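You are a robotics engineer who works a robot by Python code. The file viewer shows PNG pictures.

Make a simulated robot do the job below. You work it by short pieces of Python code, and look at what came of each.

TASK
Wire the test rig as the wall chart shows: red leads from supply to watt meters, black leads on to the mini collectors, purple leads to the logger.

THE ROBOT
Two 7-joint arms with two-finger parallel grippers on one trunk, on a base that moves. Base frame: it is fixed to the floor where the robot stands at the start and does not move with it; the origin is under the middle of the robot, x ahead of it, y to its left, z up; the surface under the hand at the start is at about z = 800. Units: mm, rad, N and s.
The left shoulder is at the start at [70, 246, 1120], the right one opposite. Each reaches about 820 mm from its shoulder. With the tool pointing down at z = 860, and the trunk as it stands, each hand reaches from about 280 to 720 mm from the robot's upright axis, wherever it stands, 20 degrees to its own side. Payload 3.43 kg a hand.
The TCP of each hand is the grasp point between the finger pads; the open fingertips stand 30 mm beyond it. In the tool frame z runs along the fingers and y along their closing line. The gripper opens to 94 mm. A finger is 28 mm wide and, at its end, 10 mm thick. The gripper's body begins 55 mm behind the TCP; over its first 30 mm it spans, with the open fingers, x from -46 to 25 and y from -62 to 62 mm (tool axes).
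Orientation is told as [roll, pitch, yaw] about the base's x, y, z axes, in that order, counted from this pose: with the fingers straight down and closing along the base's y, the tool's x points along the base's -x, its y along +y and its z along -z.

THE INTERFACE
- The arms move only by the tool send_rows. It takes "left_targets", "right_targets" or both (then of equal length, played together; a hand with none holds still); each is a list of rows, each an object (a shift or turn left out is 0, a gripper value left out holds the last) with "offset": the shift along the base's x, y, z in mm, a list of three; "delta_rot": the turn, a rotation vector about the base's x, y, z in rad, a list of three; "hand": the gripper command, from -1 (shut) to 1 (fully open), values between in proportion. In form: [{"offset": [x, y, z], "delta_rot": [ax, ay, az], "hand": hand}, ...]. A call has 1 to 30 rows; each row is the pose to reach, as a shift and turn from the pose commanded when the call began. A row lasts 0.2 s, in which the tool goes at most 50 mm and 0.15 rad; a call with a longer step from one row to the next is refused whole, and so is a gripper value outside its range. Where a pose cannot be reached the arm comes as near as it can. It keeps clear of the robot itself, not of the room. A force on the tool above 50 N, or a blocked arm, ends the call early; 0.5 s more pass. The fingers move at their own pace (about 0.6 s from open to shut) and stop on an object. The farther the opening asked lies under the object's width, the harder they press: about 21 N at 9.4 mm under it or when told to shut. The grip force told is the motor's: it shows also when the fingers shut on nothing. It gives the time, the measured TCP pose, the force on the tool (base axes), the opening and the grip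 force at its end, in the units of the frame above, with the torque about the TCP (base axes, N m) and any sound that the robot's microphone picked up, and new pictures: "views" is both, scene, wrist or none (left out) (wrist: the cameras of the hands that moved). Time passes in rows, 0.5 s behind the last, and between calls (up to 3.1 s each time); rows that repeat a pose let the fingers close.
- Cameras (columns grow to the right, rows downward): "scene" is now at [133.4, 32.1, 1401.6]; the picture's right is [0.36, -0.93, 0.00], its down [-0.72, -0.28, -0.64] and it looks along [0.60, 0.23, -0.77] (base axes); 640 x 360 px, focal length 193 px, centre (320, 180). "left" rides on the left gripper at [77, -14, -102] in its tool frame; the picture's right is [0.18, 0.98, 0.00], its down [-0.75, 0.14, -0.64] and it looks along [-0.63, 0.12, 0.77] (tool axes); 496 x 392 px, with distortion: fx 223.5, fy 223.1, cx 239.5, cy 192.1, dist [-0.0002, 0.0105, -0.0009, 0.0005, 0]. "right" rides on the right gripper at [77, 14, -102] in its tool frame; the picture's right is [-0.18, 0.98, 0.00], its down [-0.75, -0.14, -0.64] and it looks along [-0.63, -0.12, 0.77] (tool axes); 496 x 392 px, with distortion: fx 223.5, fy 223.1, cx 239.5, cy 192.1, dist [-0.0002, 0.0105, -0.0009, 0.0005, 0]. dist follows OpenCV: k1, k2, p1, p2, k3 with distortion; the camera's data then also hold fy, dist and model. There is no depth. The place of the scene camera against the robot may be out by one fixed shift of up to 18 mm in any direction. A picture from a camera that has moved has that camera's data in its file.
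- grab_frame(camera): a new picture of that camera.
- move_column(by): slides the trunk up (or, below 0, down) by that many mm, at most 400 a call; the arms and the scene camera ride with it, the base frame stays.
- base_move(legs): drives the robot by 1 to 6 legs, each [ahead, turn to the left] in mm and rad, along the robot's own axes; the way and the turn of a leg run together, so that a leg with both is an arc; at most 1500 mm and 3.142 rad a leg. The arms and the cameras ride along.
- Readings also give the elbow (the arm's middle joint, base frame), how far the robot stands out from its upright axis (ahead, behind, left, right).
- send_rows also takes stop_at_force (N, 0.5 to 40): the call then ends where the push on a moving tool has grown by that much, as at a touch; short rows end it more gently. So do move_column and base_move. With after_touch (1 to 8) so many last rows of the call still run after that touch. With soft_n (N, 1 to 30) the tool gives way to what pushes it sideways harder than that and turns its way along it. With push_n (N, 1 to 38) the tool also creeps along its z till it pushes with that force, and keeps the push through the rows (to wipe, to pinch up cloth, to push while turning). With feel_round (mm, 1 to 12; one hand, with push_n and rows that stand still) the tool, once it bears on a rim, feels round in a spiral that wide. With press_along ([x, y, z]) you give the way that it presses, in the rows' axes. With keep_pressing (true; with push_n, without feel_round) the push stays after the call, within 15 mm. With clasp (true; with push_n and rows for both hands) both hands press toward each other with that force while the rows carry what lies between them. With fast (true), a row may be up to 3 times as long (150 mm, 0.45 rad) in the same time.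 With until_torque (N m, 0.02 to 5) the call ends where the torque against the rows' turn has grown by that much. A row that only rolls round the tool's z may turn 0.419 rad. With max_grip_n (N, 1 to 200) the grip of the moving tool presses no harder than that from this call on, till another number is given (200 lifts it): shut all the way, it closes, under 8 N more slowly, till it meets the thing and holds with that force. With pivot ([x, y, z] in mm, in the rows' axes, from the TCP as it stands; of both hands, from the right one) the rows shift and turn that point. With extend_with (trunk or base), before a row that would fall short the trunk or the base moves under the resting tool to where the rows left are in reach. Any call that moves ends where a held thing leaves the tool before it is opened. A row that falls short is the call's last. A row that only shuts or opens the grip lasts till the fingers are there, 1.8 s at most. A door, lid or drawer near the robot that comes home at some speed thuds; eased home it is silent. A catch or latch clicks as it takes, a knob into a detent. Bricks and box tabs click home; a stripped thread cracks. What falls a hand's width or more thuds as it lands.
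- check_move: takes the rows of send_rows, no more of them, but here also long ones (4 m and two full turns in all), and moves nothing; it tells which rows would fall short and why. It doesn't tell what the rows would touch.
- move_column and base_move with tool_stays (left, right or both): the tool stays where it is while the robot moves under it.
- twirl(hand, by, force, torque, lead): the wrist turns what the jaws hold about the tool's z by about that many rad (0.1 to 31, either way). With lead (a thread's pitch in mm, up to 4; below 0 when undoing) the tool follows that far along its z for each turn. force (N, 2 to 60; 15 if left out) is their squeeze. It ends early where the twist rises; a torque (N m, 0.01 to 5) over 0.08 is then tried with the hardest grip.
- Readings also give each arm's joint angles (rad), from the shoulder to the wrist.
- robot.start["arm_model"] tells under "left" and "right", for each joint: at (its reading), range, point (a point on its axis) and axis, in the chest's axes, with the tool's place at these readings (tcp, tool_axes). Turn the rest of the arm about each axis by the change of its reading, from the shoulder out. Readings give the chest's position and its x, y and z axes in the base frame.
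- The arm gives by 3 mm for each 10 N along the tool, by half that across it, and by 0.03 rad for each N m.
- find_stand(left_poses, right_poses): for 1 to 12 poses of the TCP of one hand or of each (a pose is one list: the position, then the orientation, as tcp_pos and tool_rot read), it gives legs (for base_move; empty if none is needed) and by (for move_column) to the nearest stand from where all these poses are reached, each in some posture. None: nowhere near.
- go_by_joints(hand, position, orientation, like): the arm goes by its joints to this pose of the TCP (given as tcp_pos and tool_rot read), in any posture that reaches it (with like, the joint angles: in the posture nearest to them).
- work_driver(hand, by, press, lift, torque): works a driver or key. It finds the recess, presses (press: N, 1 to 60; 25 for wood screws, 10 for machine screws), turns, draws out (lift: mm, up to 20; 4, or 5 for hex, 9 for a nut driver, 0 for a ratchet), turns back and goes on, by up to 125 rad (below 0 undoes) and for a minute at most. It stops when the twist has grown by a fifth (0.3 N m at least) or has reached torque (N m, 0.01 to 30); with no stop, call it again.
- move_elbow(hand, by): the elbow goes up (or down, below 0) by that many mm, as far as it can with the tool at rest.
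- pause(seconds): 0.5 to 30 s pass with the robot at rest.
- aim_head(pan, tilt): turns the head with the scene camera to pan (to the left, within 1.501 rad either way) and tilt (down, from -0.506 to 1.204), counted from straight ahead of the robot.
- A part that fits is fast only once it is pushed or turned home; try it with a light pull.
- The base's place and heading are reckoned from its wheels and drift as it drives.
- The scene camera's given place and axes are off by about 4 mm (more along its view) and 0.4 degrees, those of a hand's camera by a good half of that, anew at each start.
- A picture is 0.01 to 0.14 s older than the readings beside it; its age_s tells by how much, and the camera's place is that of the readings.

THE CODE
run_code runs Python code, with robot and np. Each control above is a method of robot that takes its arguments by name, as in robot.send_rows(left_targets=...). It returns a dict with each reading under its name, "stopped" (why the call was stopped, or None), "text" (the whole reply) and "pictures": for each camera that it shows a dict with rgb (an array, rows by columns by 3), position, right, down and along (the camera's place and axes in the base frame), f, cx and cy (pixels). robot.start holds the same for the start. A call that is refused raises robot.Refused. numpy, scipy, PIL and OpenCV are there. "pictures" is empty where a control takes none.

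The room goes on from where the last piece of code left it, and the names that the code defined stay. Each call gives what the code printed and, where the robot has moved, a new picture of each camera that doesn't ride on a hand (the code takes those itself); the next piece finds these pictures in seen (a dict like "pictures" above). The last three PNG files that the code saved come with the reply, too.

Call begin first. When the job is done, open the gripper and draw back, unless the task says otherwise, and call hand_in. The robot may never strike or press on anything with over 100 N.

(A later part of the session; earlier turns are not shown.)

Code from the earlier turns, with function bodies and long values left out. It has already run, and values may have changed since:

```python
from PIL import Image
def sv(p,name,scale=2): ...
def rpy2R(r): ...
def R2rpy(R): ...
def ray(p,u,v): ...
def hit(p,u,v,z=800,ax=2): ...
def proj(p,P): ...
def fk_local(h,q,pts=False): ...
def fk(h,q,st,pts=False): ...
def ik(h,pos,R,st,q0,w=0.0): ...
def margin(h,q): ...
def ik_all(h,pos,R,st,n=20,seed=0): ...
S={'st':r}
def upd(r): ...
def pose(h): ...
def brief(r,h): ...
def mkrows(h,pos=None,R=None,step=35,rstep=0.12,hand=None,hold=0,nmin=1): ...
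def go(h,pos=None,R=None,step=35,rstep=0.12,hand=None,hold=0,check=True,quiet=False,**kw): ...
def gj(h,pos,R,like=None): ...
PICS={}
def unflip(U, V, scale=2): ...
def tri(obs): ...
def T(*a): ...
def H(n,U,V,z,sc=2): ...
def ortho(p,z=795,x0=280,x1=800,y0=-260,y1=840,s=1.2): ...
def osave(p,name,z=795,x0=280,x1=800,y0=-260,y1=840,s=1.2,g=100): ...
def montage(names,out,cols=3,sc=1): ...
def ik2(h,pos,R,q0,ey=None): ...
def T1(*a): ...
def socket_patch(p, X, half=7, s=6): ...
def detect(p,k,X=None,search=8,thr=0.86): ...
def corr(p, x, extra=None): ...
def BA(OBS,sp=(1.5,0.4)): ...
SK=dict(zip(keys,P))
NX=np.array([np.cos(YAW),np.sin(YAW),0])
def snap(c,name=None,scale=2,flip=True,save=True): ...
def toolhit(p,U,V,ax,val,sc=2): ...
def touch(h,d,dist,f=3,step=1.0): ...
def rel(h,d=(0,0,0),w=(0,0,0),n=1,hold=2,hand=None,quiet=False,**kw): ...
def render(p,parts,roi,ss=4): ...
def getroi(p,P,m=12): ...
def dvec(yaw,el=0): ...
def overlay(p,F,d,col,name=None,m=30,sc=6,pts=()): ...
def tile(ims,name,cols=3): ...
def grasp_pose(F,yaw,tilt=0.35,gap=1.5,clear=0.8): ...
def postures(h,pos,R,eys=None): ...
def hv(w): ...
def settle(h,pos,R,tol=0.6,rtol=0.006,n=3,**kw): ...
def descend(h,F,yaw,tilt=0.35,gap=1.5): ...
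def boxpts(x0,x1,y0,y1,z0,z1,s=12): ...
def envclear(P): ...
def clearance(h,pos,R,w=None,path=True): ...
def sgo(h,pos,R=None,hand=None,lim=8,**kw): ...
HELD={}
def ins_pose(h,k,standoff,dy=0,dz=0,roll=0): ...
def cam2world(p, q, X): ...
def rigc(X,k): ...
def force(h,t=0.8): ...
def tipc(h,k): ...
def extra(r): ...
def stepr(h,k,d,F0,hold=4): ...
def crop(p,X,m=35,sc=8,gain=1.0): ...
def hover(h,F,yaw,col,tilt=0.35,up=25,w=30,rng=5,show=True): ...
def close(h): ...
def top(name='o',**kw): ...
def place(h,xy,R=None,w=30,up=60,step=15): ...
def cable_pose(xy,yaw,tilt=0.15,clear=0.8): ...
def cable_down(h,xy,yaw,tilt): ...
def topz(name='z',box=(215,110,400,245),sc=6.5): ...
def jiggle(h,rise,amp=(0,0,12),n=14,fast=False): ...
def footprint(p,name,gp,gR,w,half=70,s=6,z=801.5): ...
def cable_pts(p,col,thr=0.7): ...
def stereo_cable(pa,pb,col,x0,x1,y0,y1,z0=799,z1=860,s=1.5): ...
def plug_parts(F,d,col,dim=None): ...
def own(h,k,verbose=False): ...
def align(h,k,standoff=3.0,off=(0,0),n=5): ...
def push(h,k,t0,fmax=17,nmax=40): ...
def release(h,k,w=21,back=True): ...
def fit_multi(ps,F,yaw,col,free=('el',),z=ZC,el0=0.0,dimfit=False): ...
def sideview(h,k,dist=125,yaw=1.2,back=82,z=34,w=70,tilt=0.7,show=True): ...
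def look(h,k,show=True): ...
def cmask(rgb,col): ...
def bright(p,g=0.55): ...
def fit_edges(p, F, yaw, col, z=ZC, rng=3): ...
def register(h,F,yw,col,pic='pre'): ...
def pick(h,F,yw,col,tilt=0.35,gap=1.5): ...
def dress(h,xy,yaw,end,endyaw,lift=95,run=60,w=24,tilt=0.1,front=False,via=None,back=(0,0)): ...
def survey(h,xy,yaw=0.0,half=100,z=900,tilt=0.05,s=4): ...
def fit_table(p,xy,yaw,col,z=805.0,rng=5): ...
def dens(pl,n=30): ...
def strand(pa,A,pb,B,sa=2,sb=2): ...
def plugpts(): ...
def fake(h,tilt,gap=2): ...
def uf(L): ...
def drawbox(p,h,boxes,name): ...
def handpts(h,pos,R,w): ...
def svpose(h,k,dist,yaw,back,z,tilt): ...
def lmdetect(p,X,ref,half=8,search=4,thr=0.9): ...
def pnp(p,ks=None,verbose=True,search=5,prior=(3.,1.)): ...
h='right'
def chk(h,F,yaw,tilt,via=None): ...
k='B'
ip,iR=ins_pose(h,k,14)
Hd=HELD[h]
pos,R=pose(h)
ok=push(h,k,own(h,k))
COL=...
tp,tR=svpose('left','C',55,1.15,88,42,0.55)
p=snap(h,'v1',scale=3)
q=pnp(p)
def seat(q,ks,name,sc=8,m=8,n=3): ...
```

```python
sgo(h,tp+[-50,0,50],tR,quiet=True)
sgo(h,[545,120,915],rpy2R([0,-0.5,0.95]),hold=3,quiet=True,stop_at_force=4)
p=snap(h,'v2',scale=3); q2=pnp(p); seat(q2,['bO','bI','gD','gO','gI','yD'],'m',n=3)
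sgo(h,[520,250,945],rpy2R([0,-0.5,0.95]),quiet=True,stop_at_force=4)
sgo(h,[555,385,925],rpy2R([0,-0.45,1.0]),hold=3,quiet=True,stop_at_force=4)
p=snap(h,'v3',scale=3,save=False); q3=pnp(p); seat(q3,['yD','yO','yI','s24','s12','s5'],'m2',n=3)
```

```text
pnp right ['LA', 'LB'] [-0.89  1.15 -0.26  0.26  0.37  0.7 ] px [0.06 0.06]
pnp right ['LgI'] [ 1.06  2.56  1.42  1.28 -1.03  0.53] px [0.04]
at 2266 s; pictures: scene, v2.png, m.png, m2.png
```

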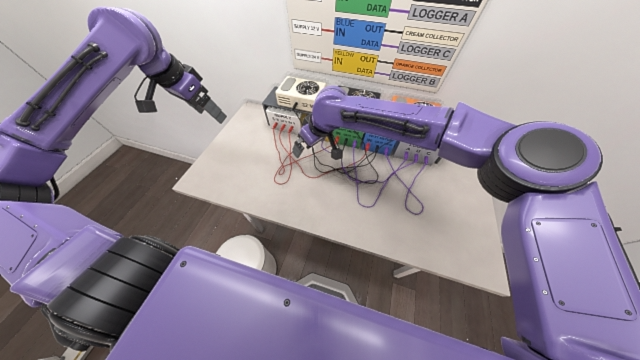

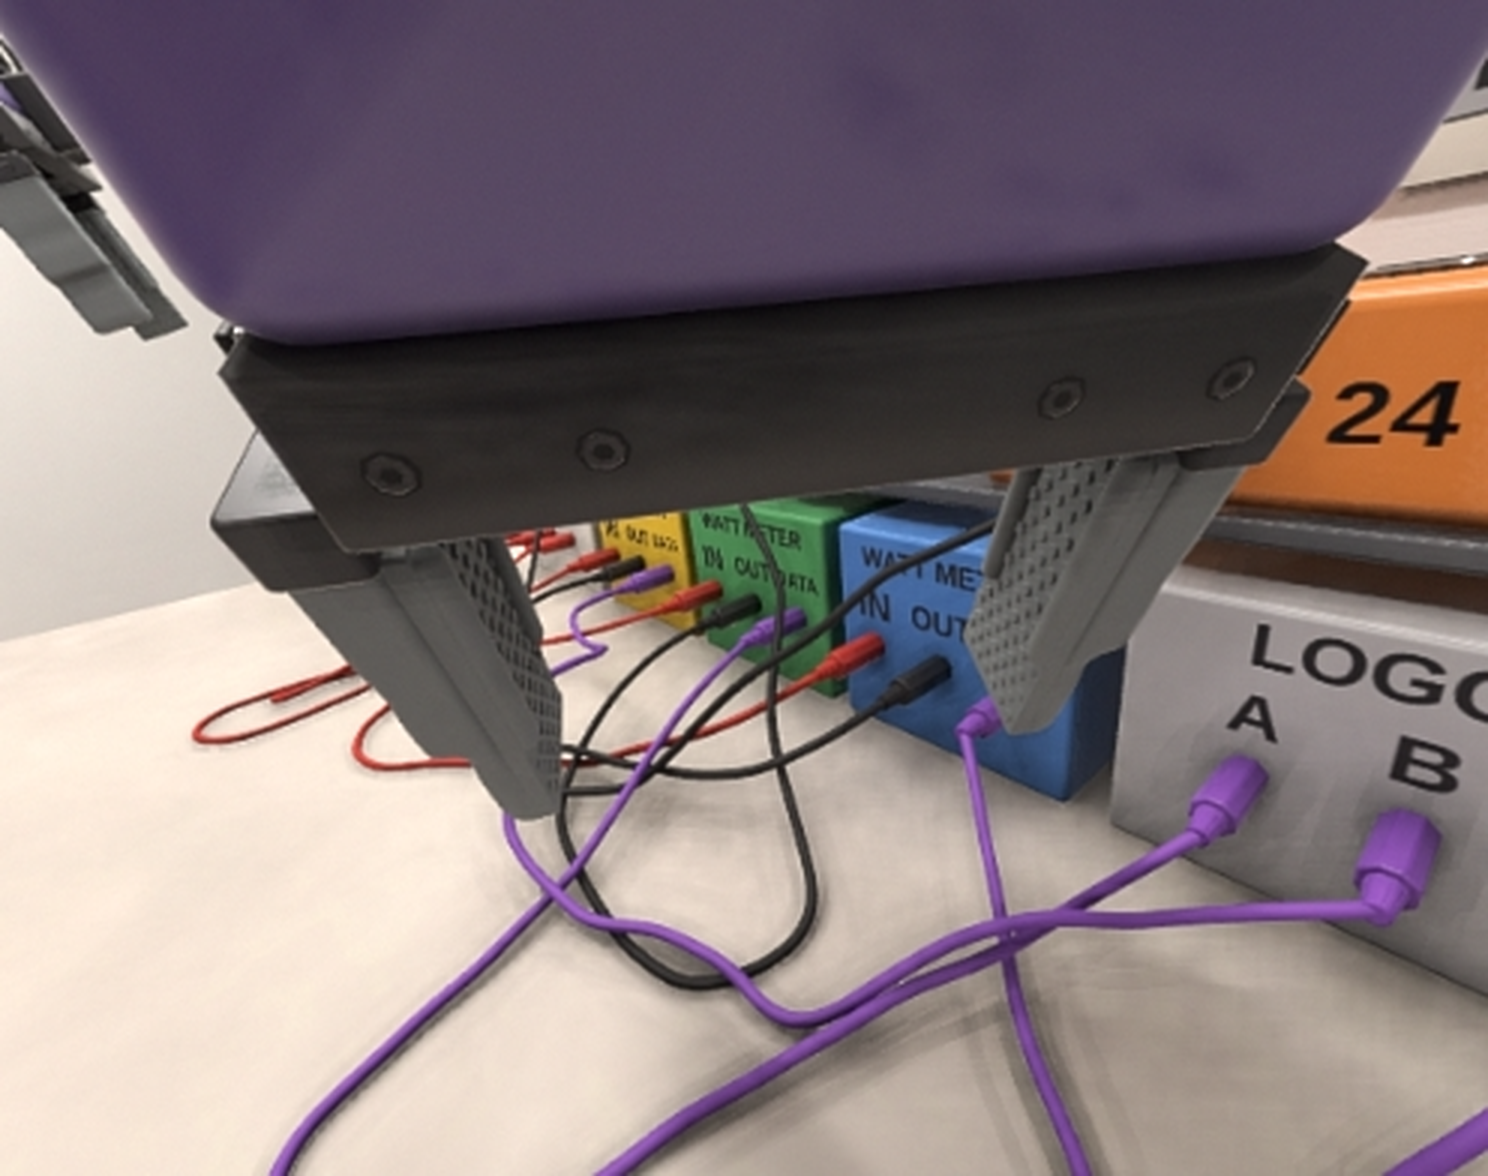

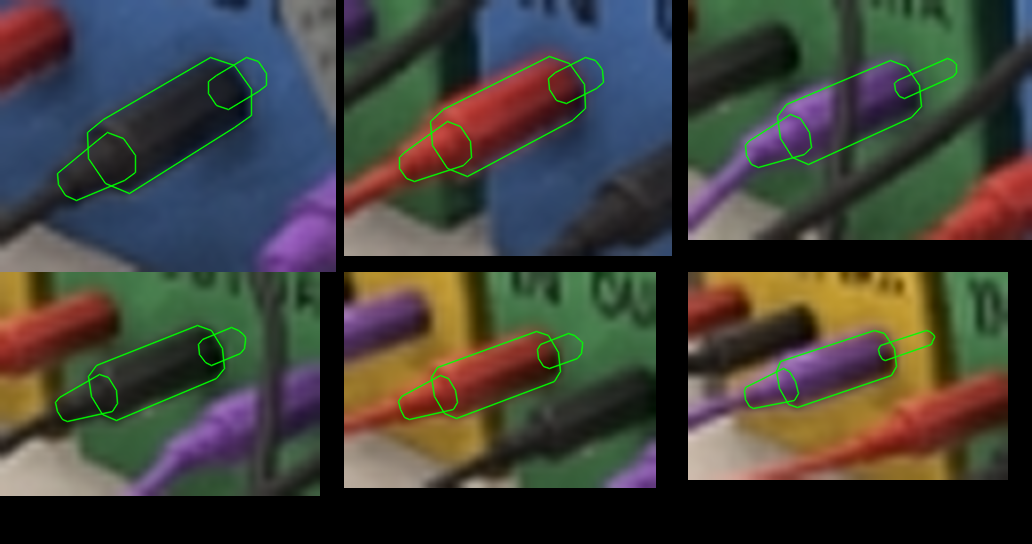

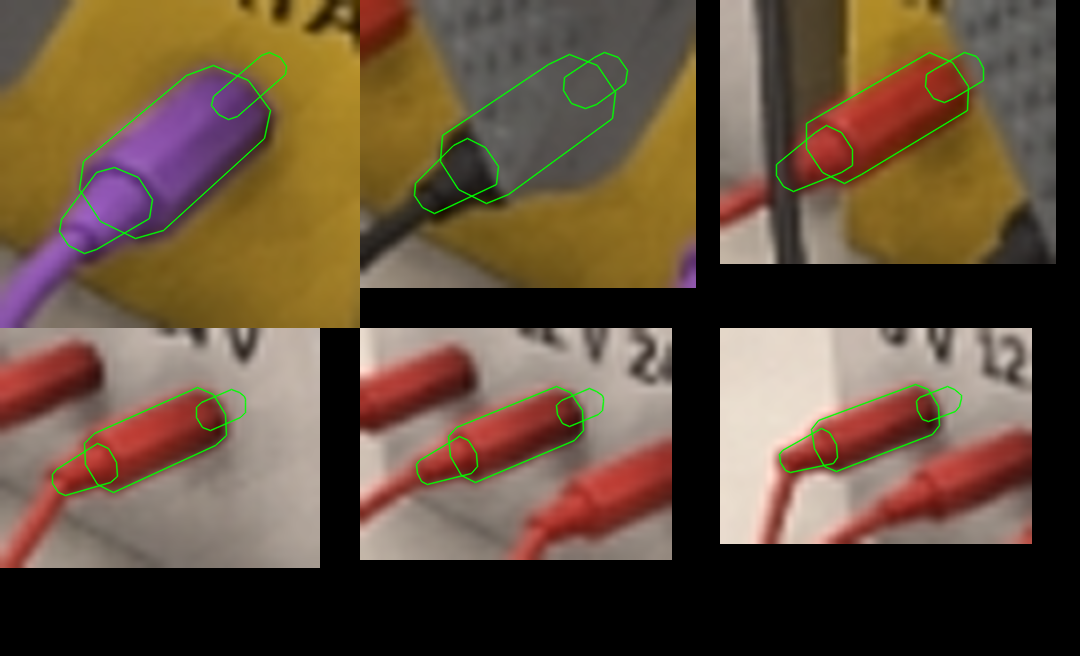

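```python
sgo(h,[540,370,1020],rpy2R([0,-0.5,0.95]),quiet=True,stop_at_force=4)
sgo(h,[590,390,1020],rpy2R([0,-0.5,1.0]),hold=3,quiet=True,stop_at_force=4)
p=snap(h,'v4',save=False); a=overlay(bright(pnp(p),0.8),SK['cream'],NX,'black',m=10,sc=8)
sgo(h,[578,190,1020],rpy2R([0,-0.5,1.0]),hold=3,quiet=True,stop_at_force=4)
p=snap(h,'v5',save=False); b=overlay(bright(pnp(p),0.6),SK['black'],NX,'black',m=10,sc=8)
sgo(h,[567,-10,1020],rpy2R([0,-0.5,1.0]),hold=3,quiet=True,stop_at_force=4)
p=snap(h,'v6',save=False); c=overlay(bright(pnp(p),0.8),SK['orange'],NX,'black',m=10,sc=8)
tile([a,b,c],'m',3)
sgo(h,[470,-170,1040],rpy2R([0,-0.3,0.5]),hand=1,quiet=True)
sgo('left',[470,680,1050],rpy2R([0,-0.3,-0.3]),hand=1,quiet=True)
top()
print(robot.start.keys() if hasattr(robot.start,'keys') else '')
ps=PICS['scene']; print(ps['along'],ps['position'])
```

```text
pnp right ['LyI', 'LyO', 'LgI'] [-0.59  0.41  1.86  0.61 -0.13  0.12] px [0.07 0.14 0.09]
pnp right ['LgD', 'LbI'] [-0.54  2.25  0.63  1.    0.09  0.52] px [0.06 0.11]
pnp right ['LB', 'LC'] [-2.12  2.89  0.27  1.01  0.64  0.66] px [0.04 0.08]
dict_keys(['stopped', 'text', 'clock', 'left_tcp_pos', 'left_tool_rot', 'left_wrist_force', 'left_moment', 'left_grip_width', 'left_finger_force', 'left_joint angles', 'left_elbow', 'right_tcp_pos', 'right_tool_rot', 'right_wrist_force', 'right_moment', 'right_grip_width', 'right_finger_force', 'right_joint angles', 'right_elbow', 'trunk travel left (down, up)', 'robot x, y, heading', 'stands out', 'chest position', 'chest axes', 'head pan, tilt', 'pictures', 'arm_model'])
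[ 0.523  0.133 -0.842] [ 153.5  257.1 1361.6]
at 2294 s; pictures: scene, m.png, o.png
```

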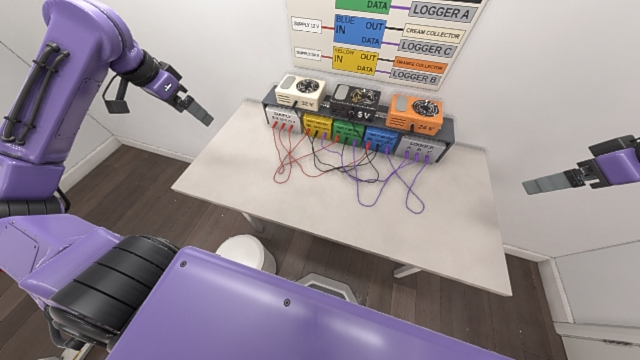

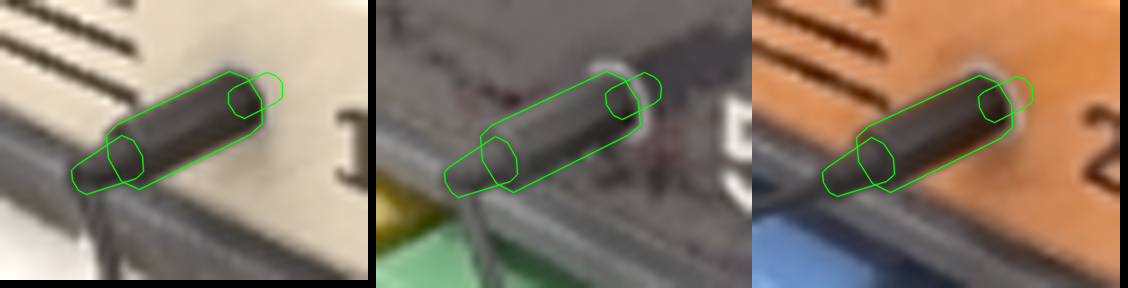

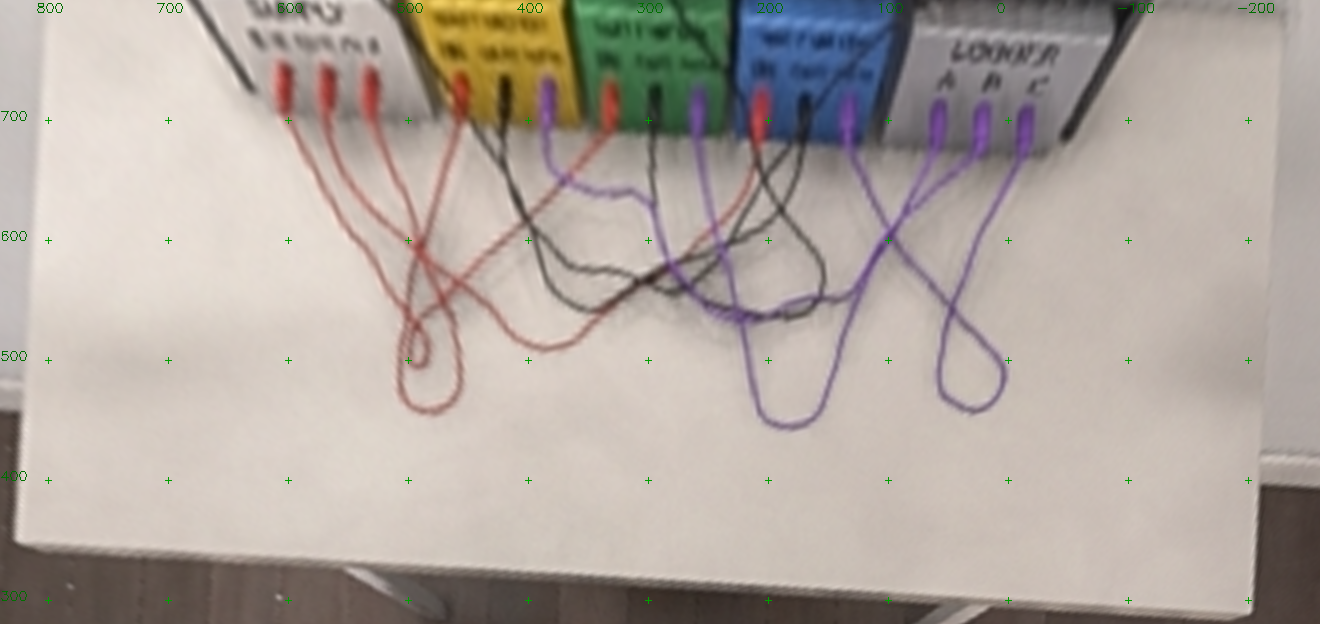

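```python
hp=S['st'].get('head pan, tilt'); print(hp)
r=robot.aim_head(pan=0.05,tilt=0.45); p=r['pictures']['scene']
im=Image.fromarray(p['rgb']).crop((200,40,440,330)).resize((960,1160),Image.LANCZOS); im.save('chart.png')
print(r['left_grip_width'],r['right_grip_width'],r['left_tcp_pos'],r['right_tcp_pos'])
```

```text
[0.298, 1.002]
93.7 93.8 [469.6, 679.6, 1050.4] [469.5, -169.5, 1039.9]
at 2295 s; pictures: scene, chart.png
```

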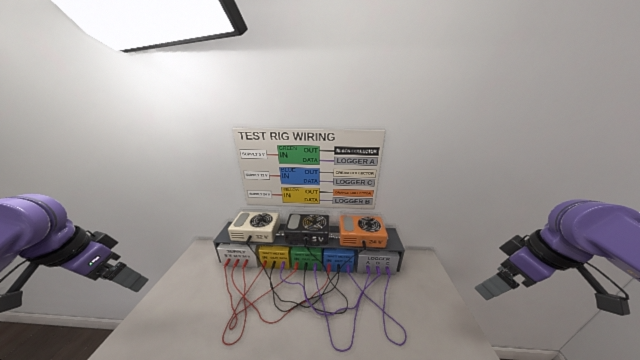

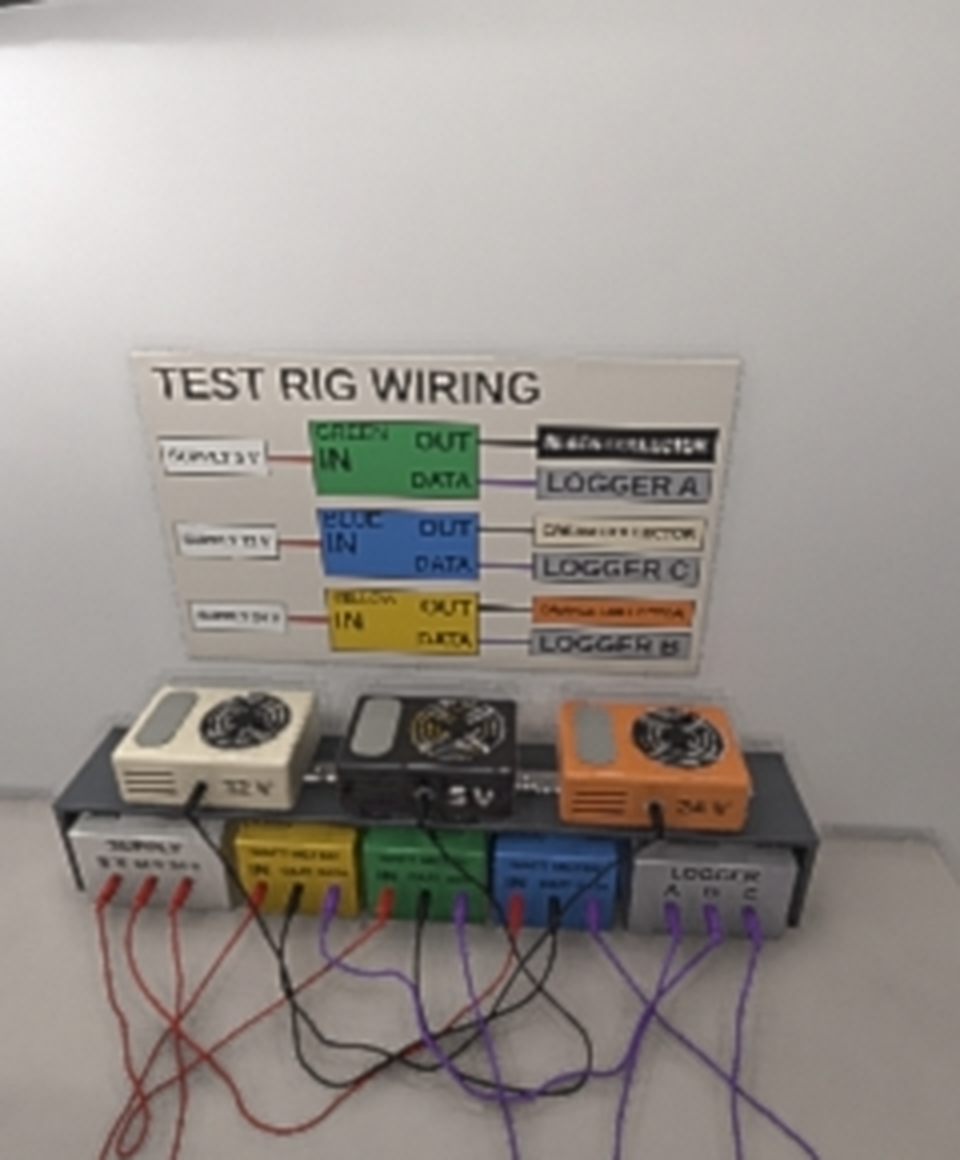

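Request:
hand_in()

```text
Handed in.
```

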